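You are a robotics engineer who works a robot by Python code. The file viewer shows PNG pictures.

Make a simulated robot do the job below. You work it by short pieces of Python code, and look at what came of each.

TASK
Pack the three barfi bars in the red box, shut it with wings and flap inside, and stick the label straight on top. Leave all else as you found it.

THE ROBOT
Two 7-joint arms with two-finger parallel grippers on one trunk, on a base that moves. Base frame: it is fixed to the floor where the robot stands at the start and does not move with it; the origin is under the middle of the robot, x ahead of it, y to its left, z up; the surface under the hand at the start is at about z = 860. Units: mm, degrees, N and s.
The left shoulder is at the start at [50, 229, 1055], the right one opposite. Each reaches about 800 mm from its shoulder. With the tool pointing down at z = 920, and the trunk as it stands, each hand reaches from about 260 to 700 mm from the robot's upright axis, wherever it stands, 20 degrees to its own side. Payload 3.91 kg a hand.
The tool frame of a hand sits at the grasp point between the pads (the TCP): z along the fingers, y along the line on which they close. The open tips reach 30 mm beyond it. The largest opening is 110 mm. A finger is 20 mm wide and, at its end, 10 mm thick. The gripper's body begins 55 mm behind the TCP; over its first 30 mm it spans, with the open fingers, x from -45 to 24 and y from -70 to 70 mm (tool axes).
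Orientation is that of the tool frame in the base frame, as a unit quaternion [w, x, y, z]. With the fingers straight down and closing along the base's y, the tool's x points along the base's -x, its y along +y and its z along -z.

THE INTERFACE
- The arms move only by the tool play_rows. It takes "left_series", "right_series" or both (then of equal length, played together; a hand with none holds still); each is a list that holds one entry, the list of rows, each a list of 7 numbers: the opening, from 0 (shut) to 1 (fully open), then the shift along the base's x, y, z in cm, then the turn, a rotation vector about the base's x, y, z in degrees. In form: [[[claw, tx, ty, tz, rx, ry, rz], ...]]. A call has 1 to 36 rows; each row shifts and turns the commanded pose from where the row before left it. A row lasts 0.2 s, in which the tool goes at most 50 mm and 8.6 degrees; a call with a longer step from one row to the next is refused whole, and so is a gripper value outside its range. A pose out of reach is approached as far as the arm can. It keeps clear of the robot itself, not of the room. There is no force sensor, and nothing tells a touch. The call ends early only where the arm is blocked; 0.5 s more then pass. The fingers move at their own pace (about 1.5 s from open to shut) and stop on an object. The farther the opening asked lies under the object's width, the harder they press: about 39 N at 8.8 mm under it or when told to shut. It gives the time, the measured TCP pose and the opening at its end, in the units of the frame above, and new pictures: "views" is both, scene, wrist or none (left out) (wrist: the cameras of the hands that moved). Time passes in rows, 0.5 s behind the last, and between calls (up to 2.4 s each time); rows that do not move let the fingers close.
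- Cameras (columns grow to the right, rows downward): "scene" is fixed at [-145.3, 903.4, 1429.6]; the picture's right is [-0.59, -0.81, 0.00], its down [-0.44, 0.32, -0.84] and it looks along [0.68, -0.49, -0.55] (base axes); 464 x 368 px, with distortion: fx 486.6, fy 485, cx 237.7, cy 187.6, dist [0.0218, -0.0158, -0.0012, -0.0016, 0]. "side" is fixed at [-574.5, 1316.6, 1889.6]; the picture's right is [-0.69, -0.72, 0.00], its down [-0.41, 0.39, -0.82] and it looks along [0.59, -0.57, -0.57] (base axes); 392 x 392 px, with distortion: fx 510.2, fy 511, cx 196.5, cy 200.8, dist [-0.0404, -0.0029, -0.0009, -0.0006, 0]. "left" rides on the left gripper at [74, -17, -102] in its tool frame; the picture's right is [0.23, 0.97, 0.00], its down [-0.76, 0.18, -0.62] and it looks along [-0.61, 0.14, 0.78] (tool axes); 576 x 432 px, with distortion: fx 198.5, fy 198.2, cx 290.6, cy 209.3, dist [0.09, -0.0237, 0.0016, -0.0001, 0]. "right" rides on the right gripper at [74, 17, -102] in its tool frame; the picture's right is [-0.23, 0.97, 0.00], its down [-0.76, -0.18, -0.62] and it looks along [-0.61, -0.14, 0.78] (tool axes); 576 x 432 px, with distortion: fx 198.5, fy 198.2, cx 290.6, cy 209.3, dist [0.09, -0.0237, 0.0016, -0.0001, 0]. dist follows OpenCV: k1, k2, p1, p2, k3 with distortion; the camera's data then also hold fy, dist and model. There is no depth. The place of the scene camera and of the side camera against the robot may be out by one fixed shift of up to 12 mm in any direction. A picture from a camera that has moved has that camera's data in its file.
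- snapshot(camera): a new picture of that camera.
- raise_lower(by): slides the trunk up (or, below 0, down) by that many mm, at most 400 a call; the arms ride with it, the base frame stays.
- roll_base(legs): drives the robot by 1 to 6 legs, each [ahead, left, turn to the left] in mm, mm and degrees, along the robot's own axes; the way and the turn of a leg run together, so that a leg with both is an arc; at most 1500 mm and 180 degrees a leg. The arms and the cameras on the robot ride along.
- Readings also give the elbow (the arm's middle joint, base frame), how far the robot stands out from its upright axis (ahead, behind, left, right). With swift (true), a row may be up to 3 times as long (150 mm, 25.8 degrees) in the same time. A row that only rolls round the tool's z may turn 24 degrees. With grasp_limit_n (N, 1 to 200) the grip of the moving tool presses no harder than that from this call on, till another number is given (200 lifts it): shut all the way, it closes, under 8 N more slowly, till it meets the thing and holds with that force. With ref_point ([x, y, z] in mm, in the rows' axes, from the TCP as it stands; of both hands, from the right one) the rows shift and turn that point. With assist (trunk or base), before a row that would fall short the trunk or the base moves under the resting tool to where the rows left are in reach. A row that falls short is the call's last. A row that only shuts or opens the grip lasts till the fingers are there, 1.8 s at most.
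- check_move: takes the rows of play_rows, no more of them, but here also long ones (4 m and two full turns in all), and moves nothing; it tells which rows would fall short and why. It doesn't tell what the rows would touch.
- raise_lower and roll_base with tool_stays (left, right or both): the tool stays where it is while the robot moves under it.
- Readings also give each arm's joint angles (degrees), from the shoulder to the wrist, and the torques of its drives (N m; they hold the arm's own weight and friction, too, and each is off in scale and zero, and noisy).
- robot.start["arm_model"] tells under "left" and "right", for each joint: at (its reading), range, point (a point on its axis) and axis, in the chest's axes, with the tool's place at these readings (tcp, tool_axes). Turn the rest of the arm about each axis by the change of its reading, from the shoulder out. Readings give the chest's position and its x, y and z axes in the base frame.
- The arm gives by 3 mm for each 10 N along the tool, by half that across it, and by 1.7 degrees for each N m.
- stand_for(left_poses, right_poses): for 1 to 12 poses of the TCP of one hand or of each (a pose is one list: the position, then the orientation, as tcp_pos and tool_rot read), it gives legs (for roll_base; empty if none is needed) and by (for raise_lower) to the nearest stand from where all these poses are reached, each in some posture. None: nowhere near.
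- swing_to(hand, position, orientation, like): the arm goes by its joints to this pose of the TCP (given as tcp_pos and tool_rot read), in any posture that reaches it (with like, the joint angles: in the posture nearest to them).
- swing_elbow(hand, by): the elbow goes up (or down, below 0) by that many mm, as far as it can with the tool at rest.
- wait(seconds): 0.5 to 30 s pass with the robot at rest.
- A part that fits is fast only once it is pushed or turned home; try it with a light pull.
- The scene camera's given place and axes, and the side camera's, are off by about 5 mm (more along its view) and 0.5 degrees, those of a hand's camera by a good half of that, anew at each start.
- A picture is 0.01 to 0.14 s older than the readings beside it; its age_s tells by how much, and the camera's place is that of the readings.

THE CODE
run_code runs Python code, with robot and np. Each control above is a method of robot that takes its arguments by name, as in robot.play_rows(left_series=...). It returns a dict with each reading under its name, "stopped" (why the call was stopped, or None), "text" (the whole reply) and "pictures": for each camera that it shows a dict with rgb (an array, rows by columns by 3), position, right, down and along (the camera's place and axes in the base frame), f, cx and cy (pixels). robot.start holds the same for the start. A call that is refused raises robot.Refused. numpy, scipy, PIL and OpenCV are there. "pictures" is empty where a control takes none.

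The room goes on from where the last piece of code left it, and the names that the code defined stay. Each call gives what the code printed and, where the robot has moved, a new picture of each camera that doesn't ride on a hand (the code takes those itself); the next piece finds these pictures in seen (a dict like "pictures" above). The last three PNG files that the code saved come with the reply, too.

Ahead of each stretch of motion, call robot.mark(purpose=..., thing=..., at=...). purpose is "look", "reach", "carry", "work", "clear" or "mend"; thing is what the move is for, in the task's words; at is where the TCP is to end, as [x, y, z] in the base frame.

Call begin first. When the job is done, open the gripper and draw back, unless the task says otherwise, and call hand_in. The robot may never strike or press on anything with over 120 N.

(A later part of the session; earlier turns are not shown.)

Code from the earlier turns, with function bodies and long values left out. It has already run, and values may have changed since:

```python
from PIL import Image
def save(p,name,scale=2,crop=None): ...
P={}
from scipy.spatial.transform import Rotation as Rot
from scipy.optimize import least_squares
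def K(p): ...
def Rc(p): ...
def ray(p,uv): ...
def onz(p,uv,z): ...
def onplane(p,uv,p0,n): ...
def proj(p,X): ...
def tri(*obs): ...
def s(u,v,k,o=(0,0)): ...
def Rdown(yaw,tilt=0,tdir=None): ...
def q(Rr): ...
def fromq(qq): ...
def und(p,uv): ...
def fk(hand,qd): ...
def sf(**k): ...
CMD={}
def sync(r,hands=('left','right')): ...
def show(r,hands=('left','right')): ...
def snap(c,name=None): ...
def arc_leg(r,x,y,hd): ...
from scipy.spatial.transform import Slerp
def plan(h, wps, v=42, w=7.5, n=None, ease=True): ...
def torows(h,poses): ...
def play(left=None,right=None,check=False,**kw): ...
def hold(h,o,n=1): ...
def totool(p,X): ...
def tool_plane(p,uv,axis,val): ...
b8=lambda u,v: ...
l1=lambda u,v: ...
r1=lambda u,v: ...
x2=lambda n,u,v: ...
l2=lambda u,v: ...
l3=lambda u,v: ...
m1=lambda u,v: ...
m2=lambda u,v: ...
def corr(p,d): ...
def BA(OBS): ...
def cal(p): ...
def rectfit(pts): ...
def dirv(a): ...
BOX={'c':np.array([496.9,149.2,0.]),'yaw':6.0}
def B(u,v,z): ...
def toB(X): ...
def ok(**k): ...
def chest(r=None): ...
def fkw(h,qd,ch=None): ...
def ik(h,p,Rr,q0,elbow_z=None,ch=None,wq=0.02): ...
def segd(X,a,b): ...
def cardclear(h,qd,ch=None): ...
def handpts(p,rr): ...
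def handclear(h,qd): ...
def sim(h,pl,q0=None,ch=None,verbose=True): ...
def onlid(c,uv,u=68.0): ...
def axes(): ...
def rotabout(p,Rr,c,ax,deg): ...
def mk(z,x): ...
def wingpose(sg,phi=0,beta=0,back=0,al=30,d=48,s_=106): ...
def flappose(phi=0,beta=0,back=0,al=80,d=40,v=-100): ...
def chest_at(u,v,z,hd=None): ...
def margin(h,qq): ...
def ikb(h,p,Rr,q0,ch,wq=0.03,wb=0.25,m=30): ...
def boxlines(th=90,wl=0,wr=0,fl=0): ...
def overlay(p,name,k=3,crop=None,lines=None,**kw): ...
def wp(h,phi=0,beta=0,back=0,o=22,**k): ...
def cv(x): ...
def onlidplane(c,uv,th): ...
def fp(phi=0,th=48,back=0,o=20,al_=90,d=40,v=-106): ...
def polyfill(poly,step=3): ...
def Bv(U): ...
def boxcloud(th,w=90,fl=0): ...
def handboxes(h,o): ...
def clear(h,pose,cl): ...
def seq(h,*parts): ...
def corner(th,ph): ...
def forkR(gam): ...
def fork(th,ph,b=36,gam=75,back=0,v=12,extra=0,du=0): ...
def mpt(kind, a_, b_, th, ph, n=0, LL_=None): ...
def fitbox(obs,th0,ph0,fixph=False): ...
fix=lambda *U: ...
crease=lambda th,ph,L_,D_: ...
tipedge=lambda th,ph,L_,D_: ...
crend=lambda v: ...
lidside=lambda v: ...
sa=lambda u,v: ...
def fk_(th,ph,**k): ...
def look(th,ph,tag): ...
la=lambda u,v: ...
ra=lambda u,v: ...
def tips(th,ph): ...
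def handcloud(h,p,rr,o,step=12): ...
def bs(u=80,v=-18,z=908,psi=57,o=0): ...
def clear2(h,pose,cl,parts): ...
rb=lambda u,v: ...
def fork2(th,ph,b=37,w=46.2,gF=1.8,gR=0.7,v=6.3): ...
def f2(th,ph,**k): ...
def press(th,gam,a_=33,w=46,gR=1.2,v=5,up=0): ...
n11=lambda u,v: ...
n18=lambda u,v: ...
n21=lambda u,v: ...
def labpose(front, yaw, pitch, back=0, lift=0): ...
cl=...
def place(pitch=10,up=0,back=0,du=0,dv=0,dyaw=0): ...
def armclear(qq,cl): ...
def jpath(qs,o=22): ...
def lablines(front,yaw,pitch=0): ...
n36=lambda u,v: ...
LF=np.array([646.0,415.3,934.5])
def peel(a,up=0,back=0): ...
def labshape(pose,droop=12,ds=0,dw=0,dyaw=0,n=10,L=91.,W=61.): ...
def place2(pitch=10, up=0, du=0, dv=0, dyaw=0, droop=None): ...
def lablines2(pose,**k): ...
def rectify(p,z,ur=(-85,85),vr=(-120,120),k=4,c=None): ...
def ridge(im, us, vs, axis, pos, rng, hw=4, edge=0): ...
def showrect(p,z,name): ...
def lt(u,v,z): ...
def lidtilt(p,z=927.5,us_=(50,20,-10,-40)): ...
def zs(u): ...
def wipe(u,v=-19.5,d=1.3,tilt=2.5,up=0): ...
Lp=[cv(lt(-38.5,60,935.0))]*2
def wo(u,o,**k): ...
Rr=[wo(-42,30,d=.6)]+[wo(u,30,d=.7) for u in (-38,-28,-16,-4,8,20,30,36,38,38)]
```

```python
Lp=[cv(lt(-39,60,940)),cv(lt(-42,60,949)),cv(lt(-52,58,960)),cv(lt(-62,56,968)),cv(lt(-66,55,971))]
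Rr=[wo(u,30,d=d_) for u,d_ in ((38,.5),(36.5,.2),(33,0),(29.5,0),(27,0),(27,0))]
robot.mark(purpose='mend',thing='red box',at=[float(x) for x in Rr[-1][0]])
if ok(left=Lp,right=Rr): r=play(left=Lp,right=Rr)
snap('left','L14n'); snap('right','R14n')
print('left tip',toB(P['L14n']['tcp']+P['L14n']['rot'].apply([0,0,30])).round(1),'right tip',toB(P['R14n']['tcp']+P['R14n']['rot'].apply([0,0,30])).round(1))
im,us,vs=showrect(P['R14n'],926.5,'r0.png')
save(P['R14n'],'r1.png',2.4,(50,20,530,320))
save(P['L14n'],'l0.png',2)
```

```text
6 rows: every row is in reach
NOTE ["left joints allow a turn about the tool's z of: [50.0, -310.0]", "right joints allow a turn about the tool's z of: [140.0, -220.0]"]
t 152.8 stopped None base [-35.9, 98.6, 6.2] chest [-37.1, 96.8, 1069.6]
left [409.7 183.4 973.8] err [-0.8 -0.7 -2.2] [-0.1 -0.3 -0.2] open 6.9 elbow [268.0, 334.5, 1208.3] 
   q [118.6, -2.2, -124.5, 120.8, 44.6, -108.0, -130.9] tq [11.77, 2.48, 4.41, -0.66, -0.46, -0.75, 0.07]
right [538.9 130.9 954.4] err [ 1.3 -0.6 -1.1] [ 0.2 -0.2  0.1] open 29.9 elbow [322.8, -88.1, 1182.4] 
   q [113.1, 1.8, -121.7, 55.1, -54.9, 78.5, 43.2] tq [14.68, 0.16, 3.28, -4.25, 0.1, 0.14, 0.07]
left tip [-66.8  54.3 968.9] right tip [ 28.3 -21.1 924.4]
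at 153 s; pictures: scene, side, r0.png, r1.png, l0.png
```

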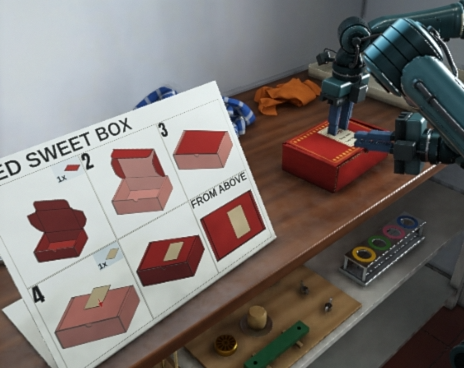

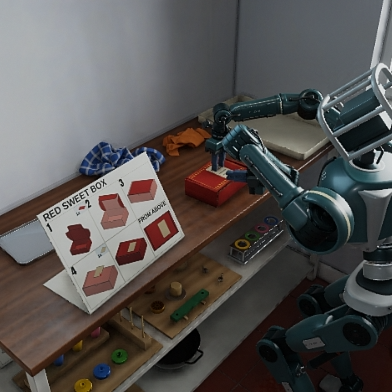

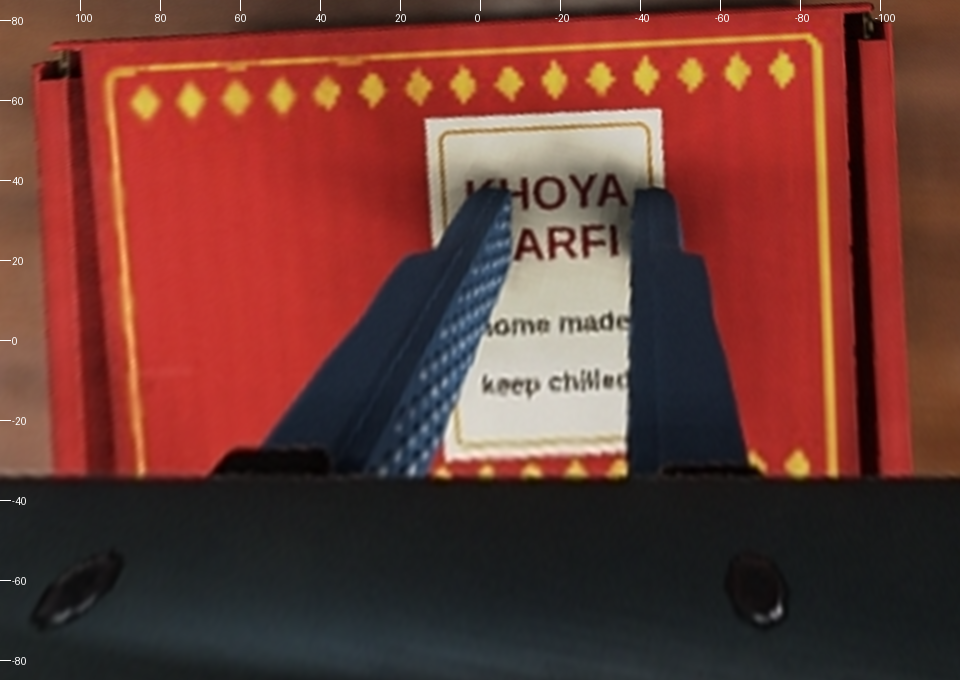

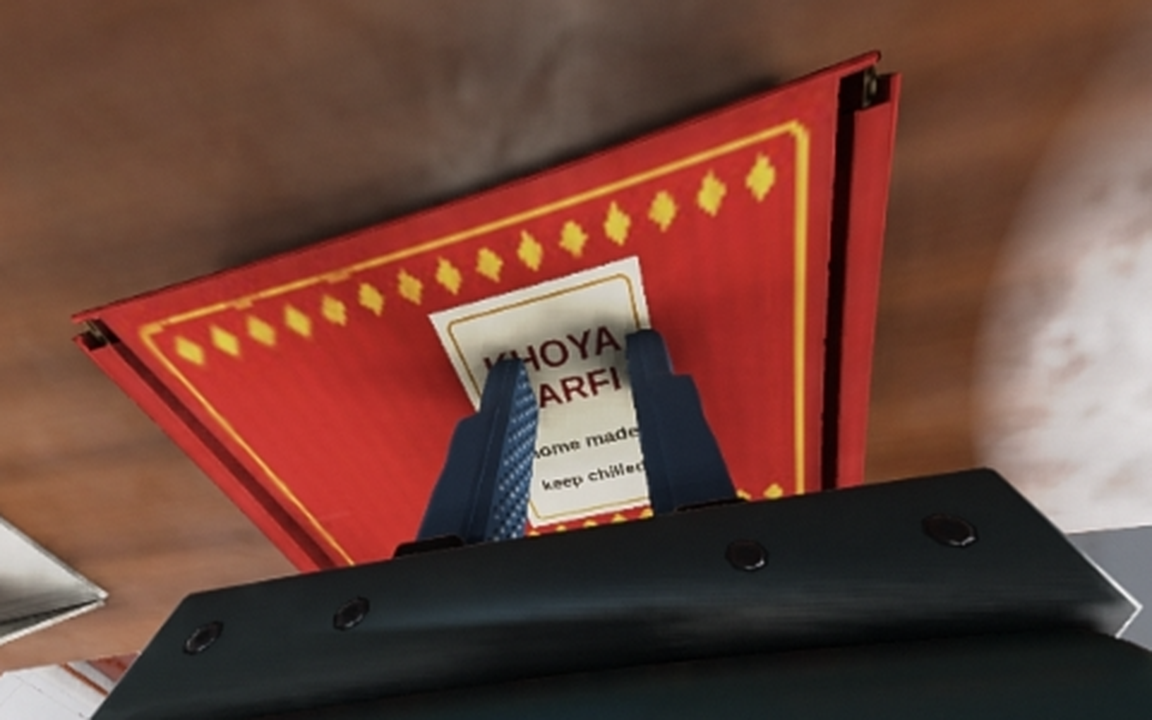

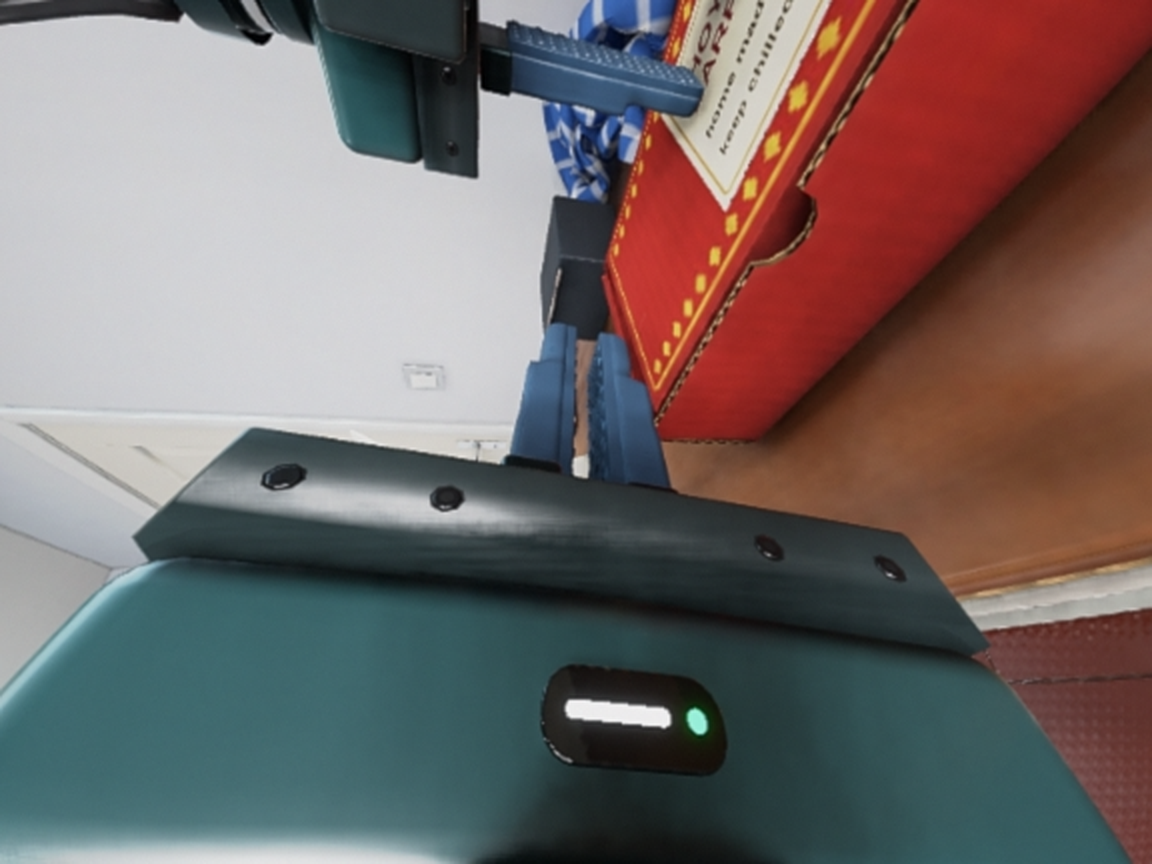

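```python
def blobs(p,zs_=926.5):
    im,us,vs=rectify(p,zs_,ur=(-85,95))
    from scipy import ndimage as ni
    G=(im[...,1]>110)&(im[...,2]<0.62*im[...,1])&(im[...,0]>140)
    lab,n=ni.label(G);out=[]
    for i in range(1,n+1):
        yy,xx=np.nonzero(lab==i)
        if 250<len(yy)<1100 and np.ptp(xx)<45 and np.ptp(yy)<55: out.append((us[0]-yy.mean()/4,vs[0]-xx.mean()/4))
    return np.array(out)
b5=blobs(P['R5'],927);print(b5[np.lexsort((b5[:,1],b5[:,0]>0))].round(1))
def lidfit(p,x0,pts_lines=True):
    # lid pose (du,dv,z,yaw,pitch) from diamonds and the gold side lines
    c=cal(p);z0=926.5;b=blobs(p,z0);o=np.array(c['position'])
    im,us,vs=rectify(p,z0,ur=(-85,95));side=[]
    def T(x,L):
        R=Rot.from_euler('z',x[3],degrees=True)*Rot.from_euler('y',-x[4],degrees=True)
        Q=R.apply(L)+[x[0],x[1],x[2]];return Q
    ob=toB(o)
    def onplane_(Q): return (ob+(Q-ob)*((z0-ob[2])/(Q[:,2]-ob[2]))[:,None])[:,:2]
    D=np.array([(su*51.6,11.46*j,0) for su in(1,-1) for j in range(-7,8)])
    for sv in (1,-1):
        for u in (45,25,5,-15,-30):
            q_=onplane_(T(x0,np.array([[u,sv*88.9,0.]])))[0]
            try:
                a=ridge(im,us,vs,'v',q_[1],(q_[0]-4,q_[0]+4),4.5)
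                if a[3]<.3 and abs(a[2]-x0[3])<5: side.append((q_[0],a[0],sv))
            except Exception: pass
    def f(x):
        Q=onplane_(T(x,D));d=b[:,None]-Q[None];j=np.linalg.norm(d,axis=2).argmin(1);res=list(d[np.arange(len(b)),j].ravel())
        for u,v,sv in side:
            A=onplane_(T(x,np.array([[50,sv*88.9,0.],[-50,sv*88.9,0.]])));res.append(v-(A[0,1]+(u-A[0,0])*(A[1,1]-A[0,1])/(A[1,0]-A[0,0])))
        return res
    so=least_squares(f,x0,loss='soft_l1',f_scale=.3);x=so.x
    print('lid du,dv,z,yaw,pitch',x.round(2),'n',len(b),len(side),'rms',np.sqrt(np.mean(so.fun**2)).round(2),'z back/front',(x[2]+66*np.sin(np.radians(x[4]))).round(1),(x[2]-66*np.sin(np.radians(x[4]))).round(1))
    return x
for k,x0 in (('R5',[-1,-1.4,927,0,0]),('R6',[0,-.5,927,0,0]),('R11n',[-2,-1.3,925,0,2]),('R13n',[11,1,925,3,2]),('R14n',[11,1,924,3,2])):
    print(k,end=' ');x=lidfit(P[k],x0)
```

```text
[[-53.1 -81.8]
 [-53.1 -70.2]
 [-52.9 -58.9]
 [-52.7  44.6]
 [-52.5  56. ]
 [-52.3  67.4]
 [-52.5  78.8]
 [ 50.6 -81.5]
 [ 50.7 -70. ]
 [ 50.7 -58.6]
 [ 50.7 -46.9]
 [ 51.1 -35.6]
 [ 50.9 -23.8]
 [ 51.  -12.5]
 [ 50.9  -0.8]
 [ 50.8  10.4]
 [ 50.7  22. ]
 [ 50.3  33.5]
 [ 50.   44.9]
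 [ 50.   56.3]
 [ 50.   67.7]
 [ 49.9  79.2]]
R5 lid du,dv,z,yaw,pitch [ -0.8  -1.4 927.5   0.1   0.2] n 22 10 rms 0.26 z back/front 927.7 927.2
R6 lid du,dv,z,yaw,pitch [  0.1  -0.6 927.3   0.1   0.1] n 22 10 rms 0.35 z back/front 927.4 927.2
R11n lid du,dv,z,yaw,pitch [ -3.2  -1.1 924.9  -0.2   1.9] n 21 10 rms 0.24 z back/front 927.2 922.7
R13n lid du,dv,z,yaw,pitch [ 12.2   1.4 926.3   3.3   1.6] n 15 10 rms 0.15 z back/front 928.2 924.4
R14n lid du,dv,z,yaw,pitch [ 12.1   1.7 924.1   3.    1.9] n 16 10 rms 0.16 z back/front 926.3 921.9
at 153 s; pictures: none, as the robot has not moved
```

```python
old=dict(BOX);BOX['c']=np.array(B(6.1,1.4,0));BOX['yaw']=old['yaw']+3.0;eu,ev,ez=axes();print(BOX)
p0,R0r,_=CMD['right']
e=bs(41,-19.5,944,90)
Rr=plan('right',[(p0+[0,0,9],R0r,26),e],n=4)
Rr+=[cv(e)]
robot.mark(purpose='mend',thing='red box',at=[float(x) for x in e[0]])
if ok(right=Rr): r=play(right=Rr)
snap('left','L15n'); snap('right','R15n')
print('right tip',toB(P['R15n']['tcp']+P['R15n']['rot'].apply([0,0,30])).round(1))
im,us,vs=showrect(P['R15n'],926.5,'r0.png')
lidfit(P['R15n'],[4,0,926,0,1])
save(P['R15n'],'r1.png',2.4,(50,20,530,320))
save(P['L15n'],'l0.png',4,(270,0,510,240))
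```

```text
{'c': array([515.6, 150.9,   0. ]), 'yaw': np.float64(9.759694619509986)}
5 rows: every row is in reach
NOTE ["right joints allow a turn about the tool's z of: [140.0, -200.0]"]
t 154.3 stopped None base [-35.9, 98.6, 6.2] chest [-36.9, 96.7, 1069.7]
right [559.4 137.2 972.6] err [ 0.1 -1.4 -1.4] [0.3 0.3 0.1] open 12.8 elbow [322.3, -51.8, 1161.5] 
   q [109.0, -4.9, -119.9, 36.3, -53.4, 88.1, 31.7] tq [17.34, 0.05, 2.95, -4.18, -0.03, -0.11, 0.18]
right tip [ 40.7 -20.7 942.6]
lid du,dv,z,yaw,pitch [  6.1  -0.7 925.3  -0.1   2.4] n 21 10 rms 0.28 z back/front 928.1 922.5
at 155 s; pictures: scene, side, r0.png, r1.png, l0.png
```

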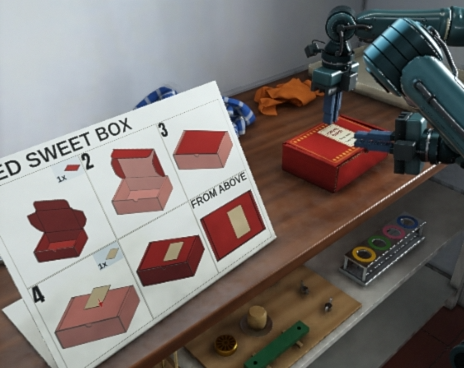

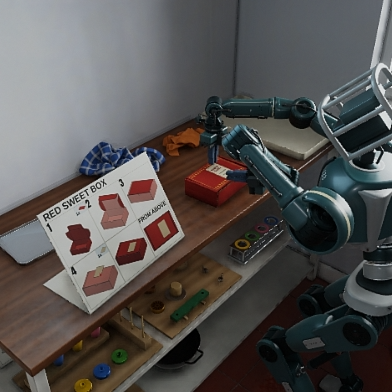

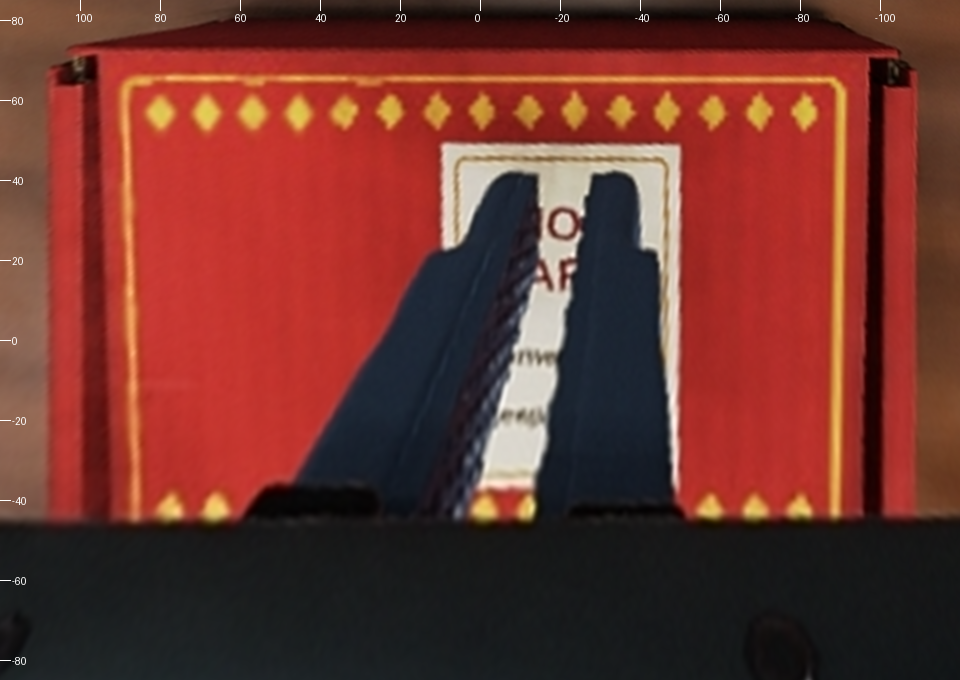

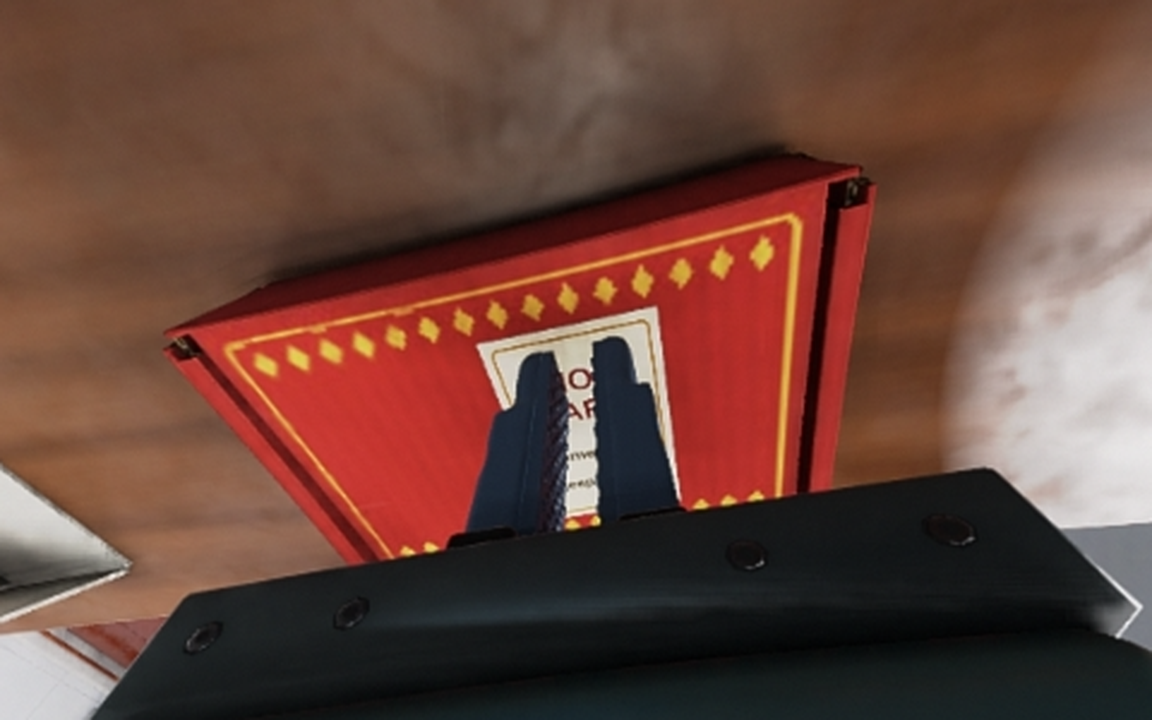

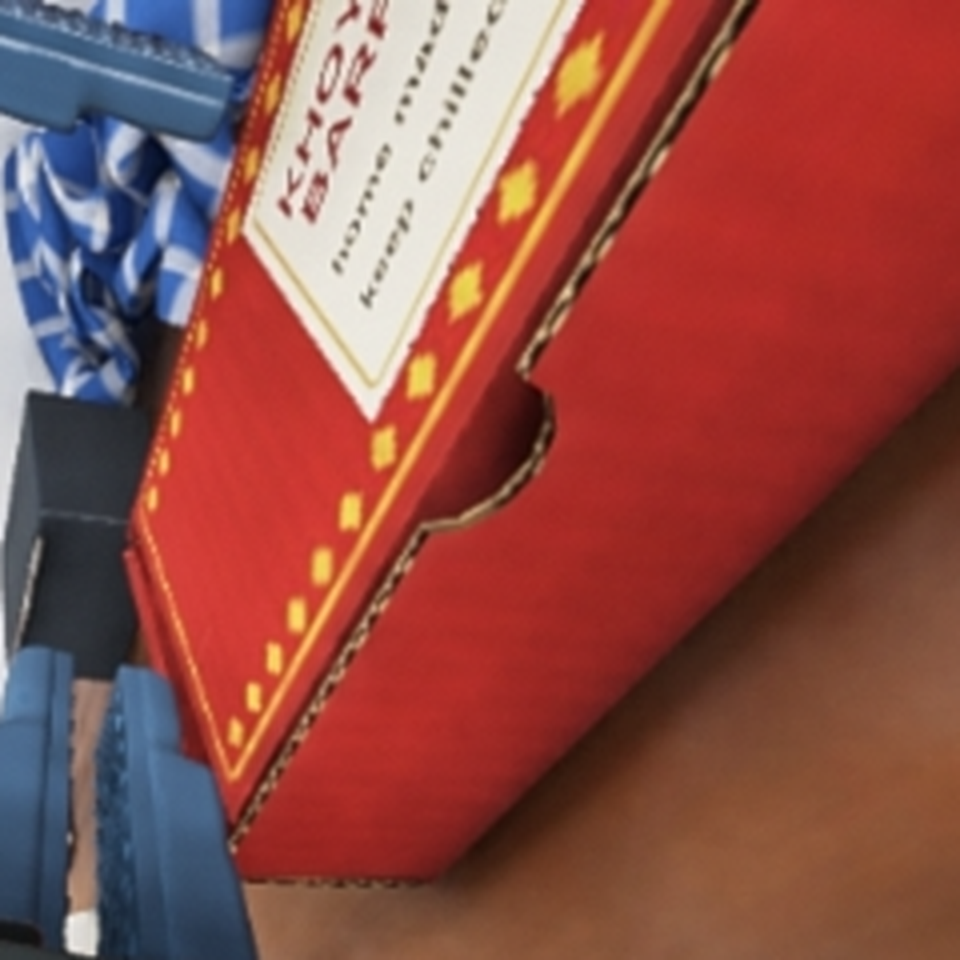

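```python
def pr(u,z,v=-19.8,tilt=2.4):
    R=Rot.from_rotvec(-ev*np.radians(tilt))*bs(0,0,0,90)[1]
    return (B(u,v,z)-R.apply([0,0,30]),R,0.)
Rr=[pr(41.5,938,tilt=1),pr(42,931,tilt=2),pr(42,926.5),pr(42,924.2),pr(42,924.2),pr(40,924.2),pr(37,924.2),pr(34.5,924.2),pr(33,924.2)]
robot.mark(purpose='mend',thing='red box',at=[float(x) for x in Rr[-1][0]])
if ok(right=Rr): r=play(right=Rr)
snap('left','L16n'); snap('right','R16n')
print('right tip',toB(P['R16n']['tcp']+P['R16n']['rot'].apply([0,0,30])).round(1))
im,us,vs=showrect(P['R16n'],926.5,'r0.png')
lidfit(P['R16n'],[0,-.5,925,0,2])
save(P['R16n'],'r1.png',2.4,(50,20,530,320))
save(P['L16n'],'l0.png',4,(270,0,510,240))
```

```text
9 rows: every row is in reach
NOTE ["right joints allow a turn about the tool's z of: [140.0, -210.0]"]
t 156.8 stopped None base [-35.8, 98.6, 6.2] chest [-37.2, 96.7, 1069.7]
right [551.3 137.1 954.9] err [1.1 0.3 0.7] [ 0.3 -0.3  0.2] open 0.2 elbow [324.9, -74.2, 1171.5] 
   q [110.8, -0.6, -120.7, 48.3, -55.5, 80.7, 37.2] tq [13.59, -0.14, 2.97, -2.42, 0.54, 0.37, 0.18]
right tip [ 34.3 -19.5 924.9]
lid du,dv,z,yaw,pitch [  3.7  -0.5 924.8  -0.3   1.7] n 15 10 rms 0.16 z back/front 926.8 922.7
at 157 s; pictures: scene, side, r0.png, r1.png, l0.png
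```

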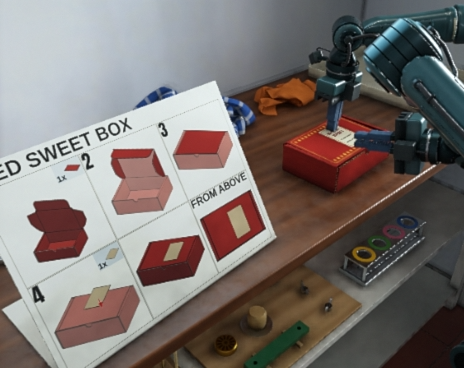

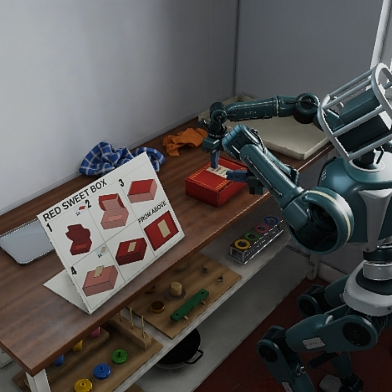

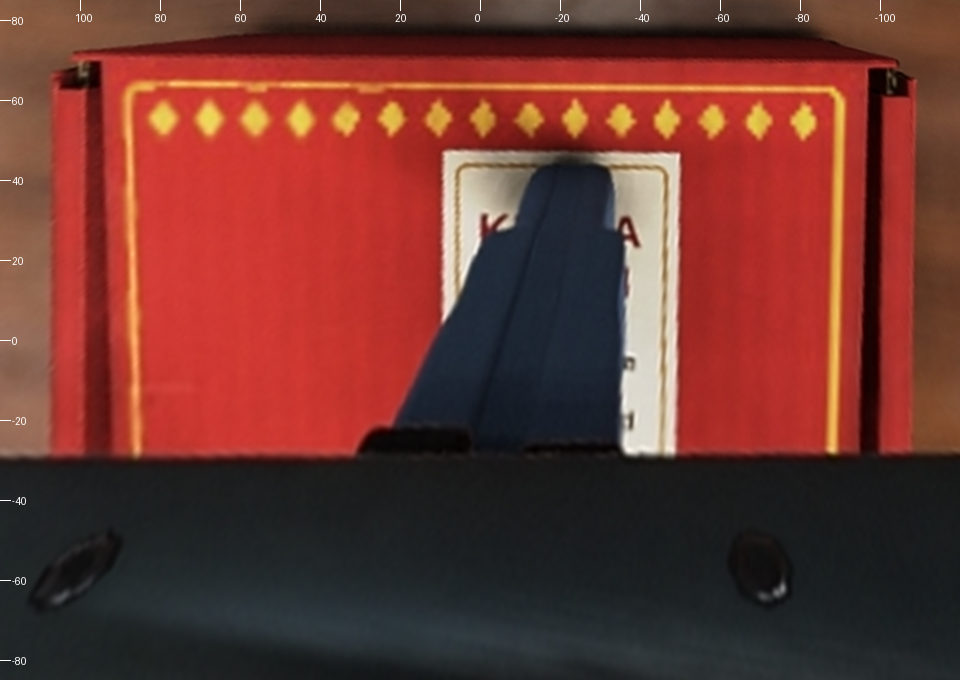

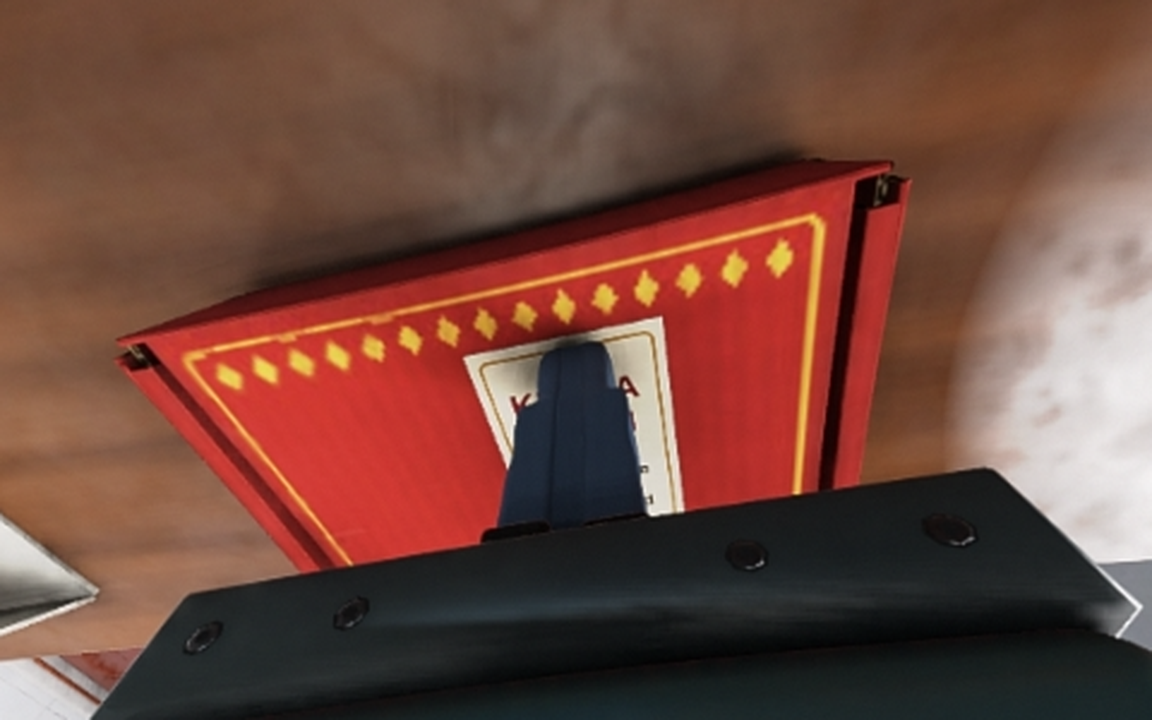

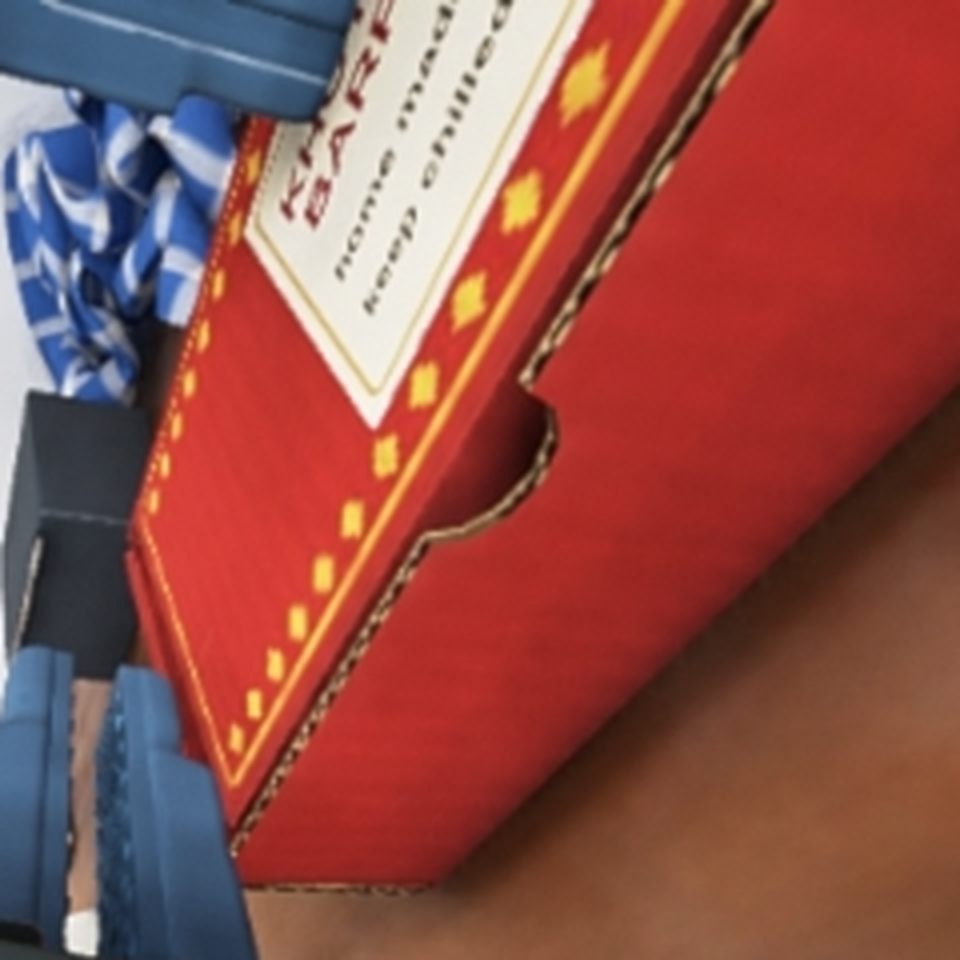

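```python
def crop(p,box,k): 
    im=Image.fromarray(np.clip(255*(p['rgb']/255.)**0.6,0,255).astype(np.uint8)).crop(box);return im.resize((int(im.width*k),int(im.height*k)),Image.LANCZOS)
def sheet(items,name,cols=3):
    w=max(i.width for i in items);h=max(i.height for i in items);S=Image.new('RGB',(w*cols,h*((len(items)+cols-1)//cols)))
    for n,i in enumerate(items): S.paste(i,((n%cols)*w,(n//cols)*h))
    S.save(name)
sheet([crop(P['R14n'],(380,30,440,90),7),crop(P['R16n'],(380,70,440,130),7),crop(P['R7'],(385,65,445,125),7),crop(P['R14n'],(72,130,132,190),7),crop(P['R16n'],(92,140,152,200),7),crop(P['R7'],(92,140,152,200),7)],'a.png')
sheet([crop(P[k],(0,0,576,432),1.2) for k in ('L14','L17','L18','L19')],'b.png',2)
sheet([crop(P[k],(0,0,576,432),1.2) for k in ('L23','R31','R33','R34')],'c.png',2)
```

```text
at 157 s; pictures: a.png, b.png, c.png
```

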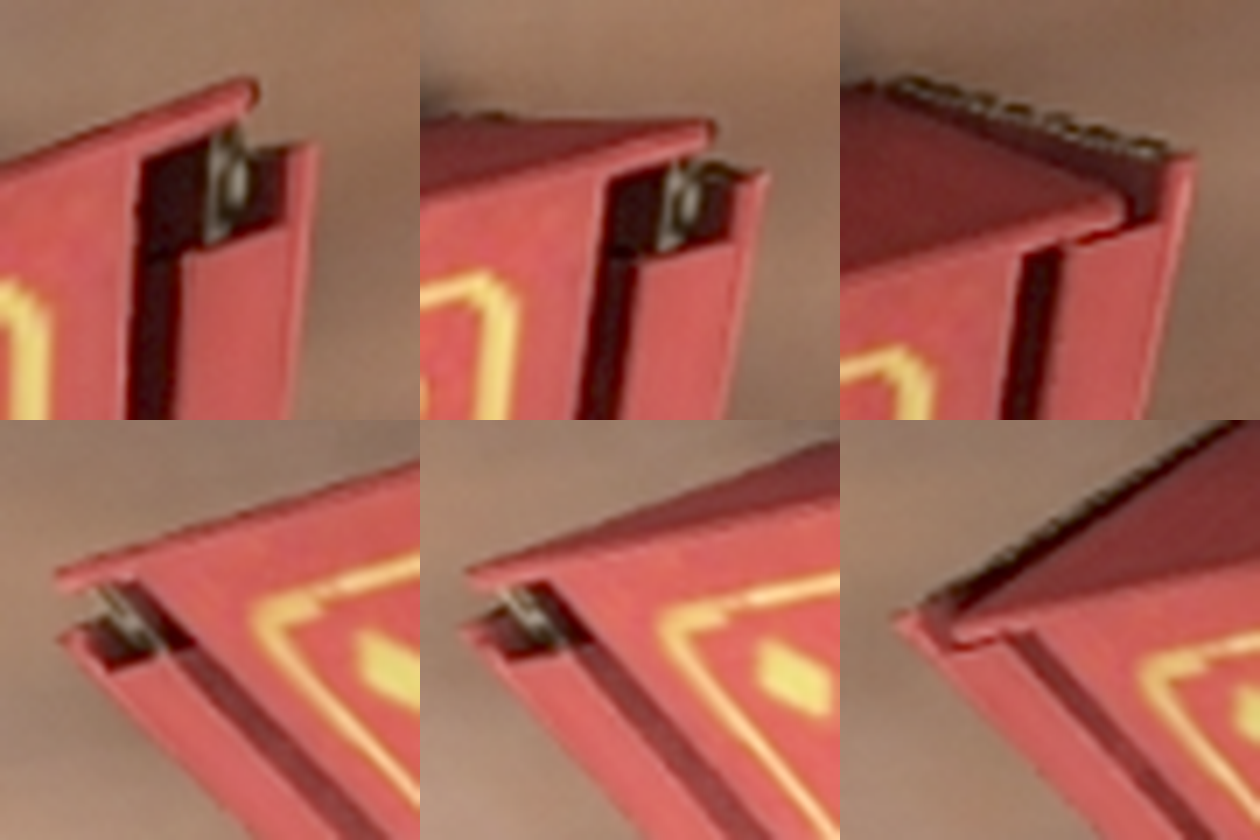

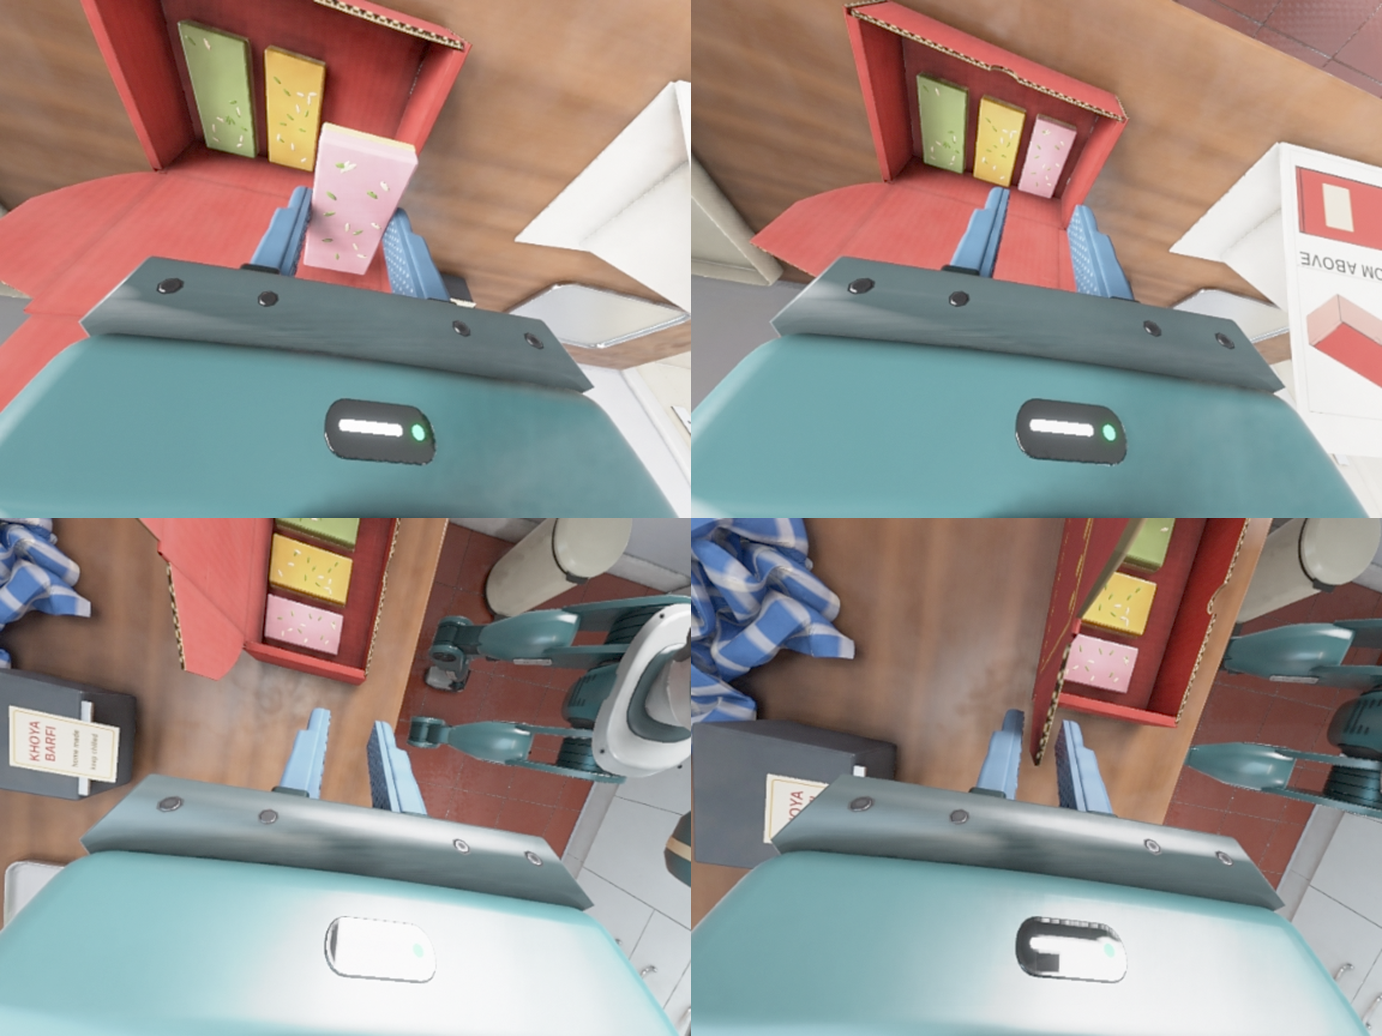

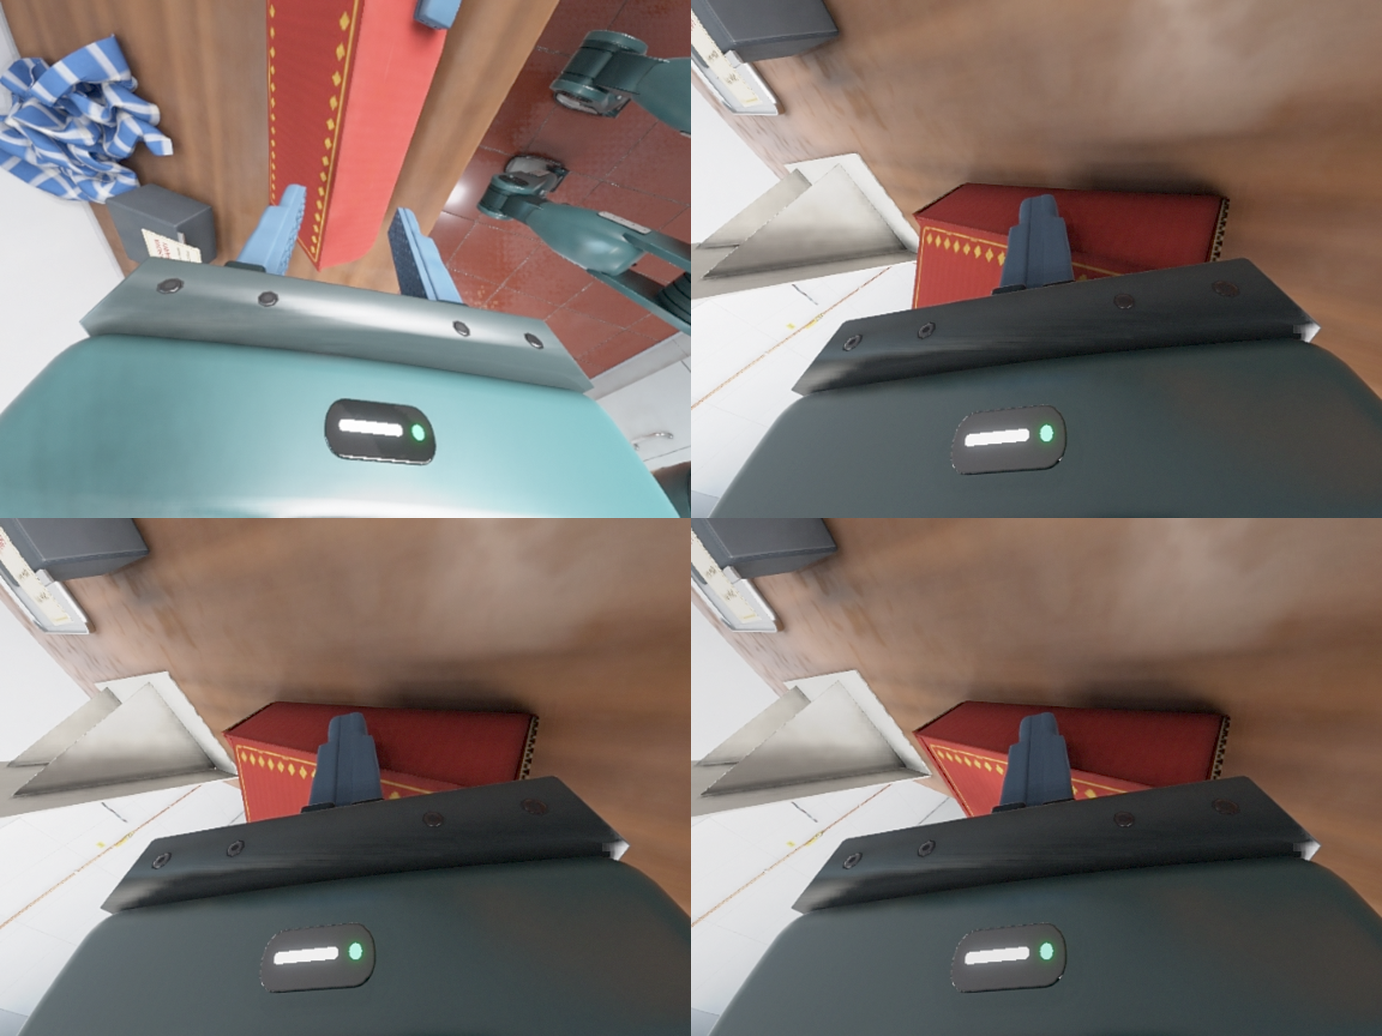

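```python
V=26.
RL=labpose(LF,BOX['yaw'],23)[1]
def lb(u,z=921.5,v=V):   # leading corner of the upper fingertip
    return (B(u,v,z)-RL.apply([10,-13.5,30]),RL,8)
p0,R0l,_=CMD['left'];slL=Slerp([0,1],Rot.concatenate([R0l,RL]))
Lp=plan('left',[(lb(-84,952,34)[0],slL(.7),8),lb(-81,927),lb(-73)],v=16,w=5)
def rb(u,z,v=V,tilt=8):
    w=pr(u,z,v,tilt);return (w[0],w[1],0)
Rr=plan('right',[rb(35,936,-19.5,2.4),rb(62,946,8,5),rb(90,938,24),rb(92,920),rb(88,912)],v=20,w=5)
print(len(Lp),len(Rr),ok(left=Lp,right=Rr))
BX=np.array([B(u,v,z) for u in np.linspace(-72,72,37) for v in np.linspace(-109,108,44) for z in (865,880,895,910,920,927) if z==927 or abs(u)>71])
for a in Lp: print('L',toB(a[0]+a[1].apply([0,0,30])).round(0),clear('left',a,{'b':BX}))
for a in Rr: print('R',toB(a[0]+a[1].apply([0,0,30])).round(0),clear('right',a,{'b':BX})[0][0])
print(sim('left',Lp,verbose=False)[-1],sim('right',Rr,verbose=False)[-3:])
```

```text
7 rows: right hand would fall short: row 5 (row 5: the arm is stretched; short by 18.0 mm and 2.0 degrees; no clear posture reaches the last pose from here; it does with the base 100.0 mm ahead and 0.0 to the left; it does with the tool turned by [24.0, -17.0, 3.0] degrees about the base axes; with assist the robot looks for a place from which the rows are in reach)
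6 7 False
L [-76.  54. 966.] ([(np.float64(23.6), 'b', 'f+tip'), (np.float64(36.9), 'b', 'f+'), (np.float64(40.8), 'b', 'f-tip')], 913)
L [-86.  48. 955.] ([(np.float64(19.1), 'b', 'f+tip'), (np.float64(31.0), 'b', 'f-tip'), (np.float64(41.6), 'b', 'f+')], 908)
L [-91.  43. 942.] ([(np.float64(18.7), 'b', 'f+tip'), (np.float64(21.8), 'b', 'f-tip'), (np.float64(42.9), 'b', 'f+')], 901)
L [-91.  38. 927.] ([(np.float64(13.3), 'b', 'f-tip'), (np.float64(16.4), 'b', 'f+tip'), (np.float64(37.4), 'b', 'f-')], 889)
L [-87.  36. 914.] ([(np.float64(6.1), 'b', 'f-tip'), (np.float64(13.0), 'b', 'f+tip'), (np.float64(29.0), 'b', 'f-')], 879)
L [-81.  36. 910.] ([(np.float64(0.2), 'b', 'f-tip'), (np.float64(7.6), 'b', 'f+tip'), (np.float64(21.4), 'b', 'f-')], 875)
R [ 34. -20. 934.] (np.float64(5.2), 'b', 'f+tip')
R [ 43. -12. 942.] (np.float64(12.9), 'b', 'f-tip')
R [ 58.   5. 946.] (np.float64(16.4), 'b', 'f+tip')
R [ 75.  16. 944.] (np.float64(14.8), 'b', 'f+tip')
R [ 90.  24. 938.] (np.float64(11.0), 'b', 'f+tip')
R [ 92.  26. 920.] (np.float64(7.3), 'b', 'f+tip')
R [ 88.  26. 912.] (np.float64(2.2), 'b', 'f+tip')
[ 111.8   -4.3 -121.4  114.    51.8 -103.  -135.5] [array([ 100.8,  -20.7, -120.7,    7.5,  -57.9,   87. ,   23.5]), array([  98.9,  -20.9, -120.9,    7.5,  -58.5,   85.3,   23.7]), array([  98.2,  -21. , -120.9,    7.5,  -58.8,   85.2,   23.9])]
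at 157 s; pictures: scene, side
```

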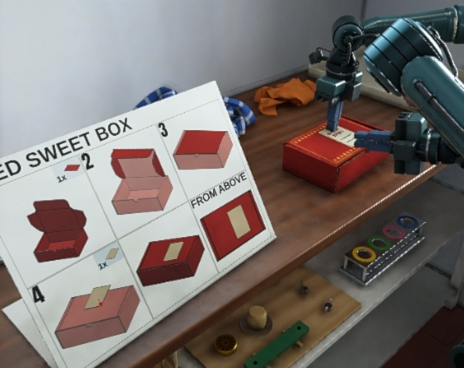

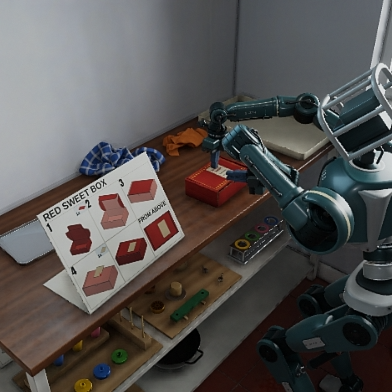

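```python
def rb(u,z,v=31,psi=58,tilt=2.4):
    R=Rot.from_rotvec(-ev*np.radians(tilt))*bs(0,0,0,psi)[1]
    return (B(u,v,z)-R.apply([0,0,30]),R,0)
Rr=plan('right',[rb(35,937,-18,87),rb(60,950,8,72),rb(88,943,27,60),rb(91,922),rb(87,913)],v=20,w=6.5)
print(len(Lp),len(Rr));good=ok(left=Lp,right=Rr)
for a in Rr: print('R',toB(a[0]+a[1].apply([0,0,30])).round(0),clear('right',a,{'b':BX})[0][0])
print(sim('right',Rr,verbose=False)[-3:])
cl['rhand']=handcloud('right',*rb(68,913)[:2],0);print(clear2('left',Lp[-1],cl,list(handboxes('left',0))))
```

```text
6 8
8 rows: every row is in reach
R [ 34. -19. 934.] (np.float64(5.0), 'b', 'f+tip')
R [ 40. -12. 943.] (np.float64(12.7), 'b', 'f+tip')
R [ 51.  -0. 948.] (np.float64(17.0), 'b', 'f+tip')
R [ 64.  11. 950.] (np.float64(17.8), 'b', 'f+tip')
R [ 80.  21. 947.] (np.float64(14.0), 'b', 'f+tip')
R [ 89.  28. 940.] (np.float64(9.2), 'b', 'f+tip')
R [ 91.  31. 921.] (np.float64(7.1), 'b', 'f+tip')
R [ 87.  31. 913.] (np.float64(2.8), 'b', 'f+')
[array([  96.9,  -10.1, -106.3,    7.8,  -42.8,   84.7,   13.2]), array([  94.7,  -10. , -105.8,    7.5,  -42.3,   82.8,   11.7]), array([  95.6,   -4.3, -106.1,   19.8,  -42.6,   77.6,   15.6])]
{'box': np.float64(-0.6), 'card': np.float64(262.6), 'holder': np.float64(303.1), 'rhand': np.float64(116.6)}
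at 157 s; pictures: scene, side
```

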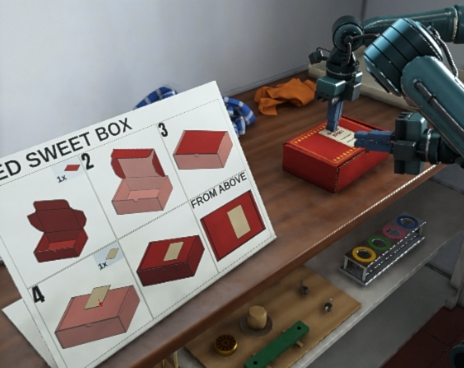

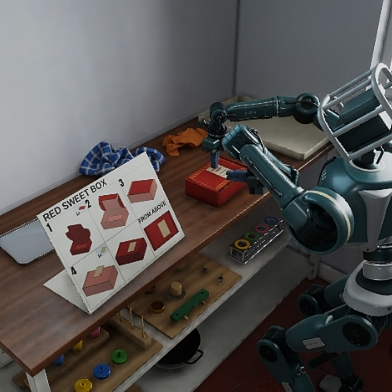

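```python
V=23.
Lp=plan('left',[(lb(-84,952,32)[0],slL(.7),8),lb(-81,927,V),lb(-73,921.5,V)],v=16,w=5)
Rr=plan('right',[rb(35,937,-18,87),rb(60,950,6,70,4),rb(89,943,24,57,5),rb(92,922,27,55,5),rb(88,913,27,55,5)],v=20,w=6.5)
for a in Rr: print('R',toB(a[0]+a[1].apply([0,0,30])).round(0),clear('right',a,{'b':BX})[0][0])
print(sim('right',Rr,verbose=False)[-3:],clear('right',rb(68,913,27,55,5),{'b':BX}))
robot.mark(purpose='mend',thing='red box',at=[float(x) for x in Rr[-1][0]])
if ok(left=Lp,right=Rr): r=play(left=Lp,right=Rr)
snap('left','L17n'); snap('right','R17n')
print('left corner',toB(P['L17n']['tcp']+P['L17n']['rot'].apply([10,-13.5,30])).round(1),'right tip',toB(P['R17n']['tcp']+P['R17n']['rot'].apply([0,0,30])).round(1))
save(P['R17n'],'r1.png',2)
save(P['L17n'],'l0.png',2)
```

```text
R [ 34. -18. 935.] (np.float64(5.6), 'b', 'f+tip')
R [ 41. -12. 943.] (np.float64(12.6), 'b', 'f+tip')
R [ 51.  -2. 948.] (np.float64(16.3), 'b', 'f+tip')
R [ 62.   8. 950.] (np.float64(17.3), 'b', 'f+tip')
R [ 79.  17. 948.] (np.float64(14.0), 'b', 'f+tip')
R [ 89.  24. 942.] (np.float64(10.1), 'b', 'f+tip')
R [ 92.  27. 922.] (np.float64(7.9), 'b', 'f+tip')
R [ 88.  27. 913.] (np.float64(3.1), 'b', 'f+')
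[array([  99. ,    0.2, -105.1,   27.3,  -42.8,   75. ,   17.2]), array([  96.4,    0.2, -104.5,   26.6,  -42.3,   73.2,   15.3]), array([  96.2,    2.2, -104.9,   31. ,  -42.7,   70.8,   16.4])] ([(np.float64(-1.6), 'b', 'f+'), (np.float64(-1.6), 'b', 'f+tip'), (np.float64(-1.6), 'b', 'f-tip')], 906)
8 rows: every row is in reach
NOTE ["left joints allow a turn about the tool's z of: [40.0, -320.0]", "right joints allow a turn about the tool's z of: [160.0, -190.0]"]
t 158.7 stopped None base [-35.9, 98.6, 6.2] chest [-37.1, 96.8, 1069.6]
left [402.7 155.4 920.4] err [-2.9 -1.8 -1. ] [ 0.1 -0.4  0. ] open 6.9 elbow [278.8, 309.5, 1186.1] 
   q [114.0, -6.8, -123.0, 113.7, 54.2, -101.3, -133.2] tq [11.26, 2.2, 4.46, -1.03, -0.46, -0.55, 0.07]
right [598.6 174.5 936.3] err [ 0.  -0.6 -1.2] [ 0.3 -0.1  0.2] open 0.2 elbow [342.7, -89.2, 1094.5] 
   q [95.9, 2.9, -104.0, 32.0, -43.7, 70.4, 16.7] tq [18.24, -0.92, 4.01, -2.89, 0.52, -0.34, 0.04]
left corner [-76.2  21.7 920.7] right tip [ 87.9  26.5 911.9]
at 159 s; pictures: scene, side, r1.png, l0.png
```

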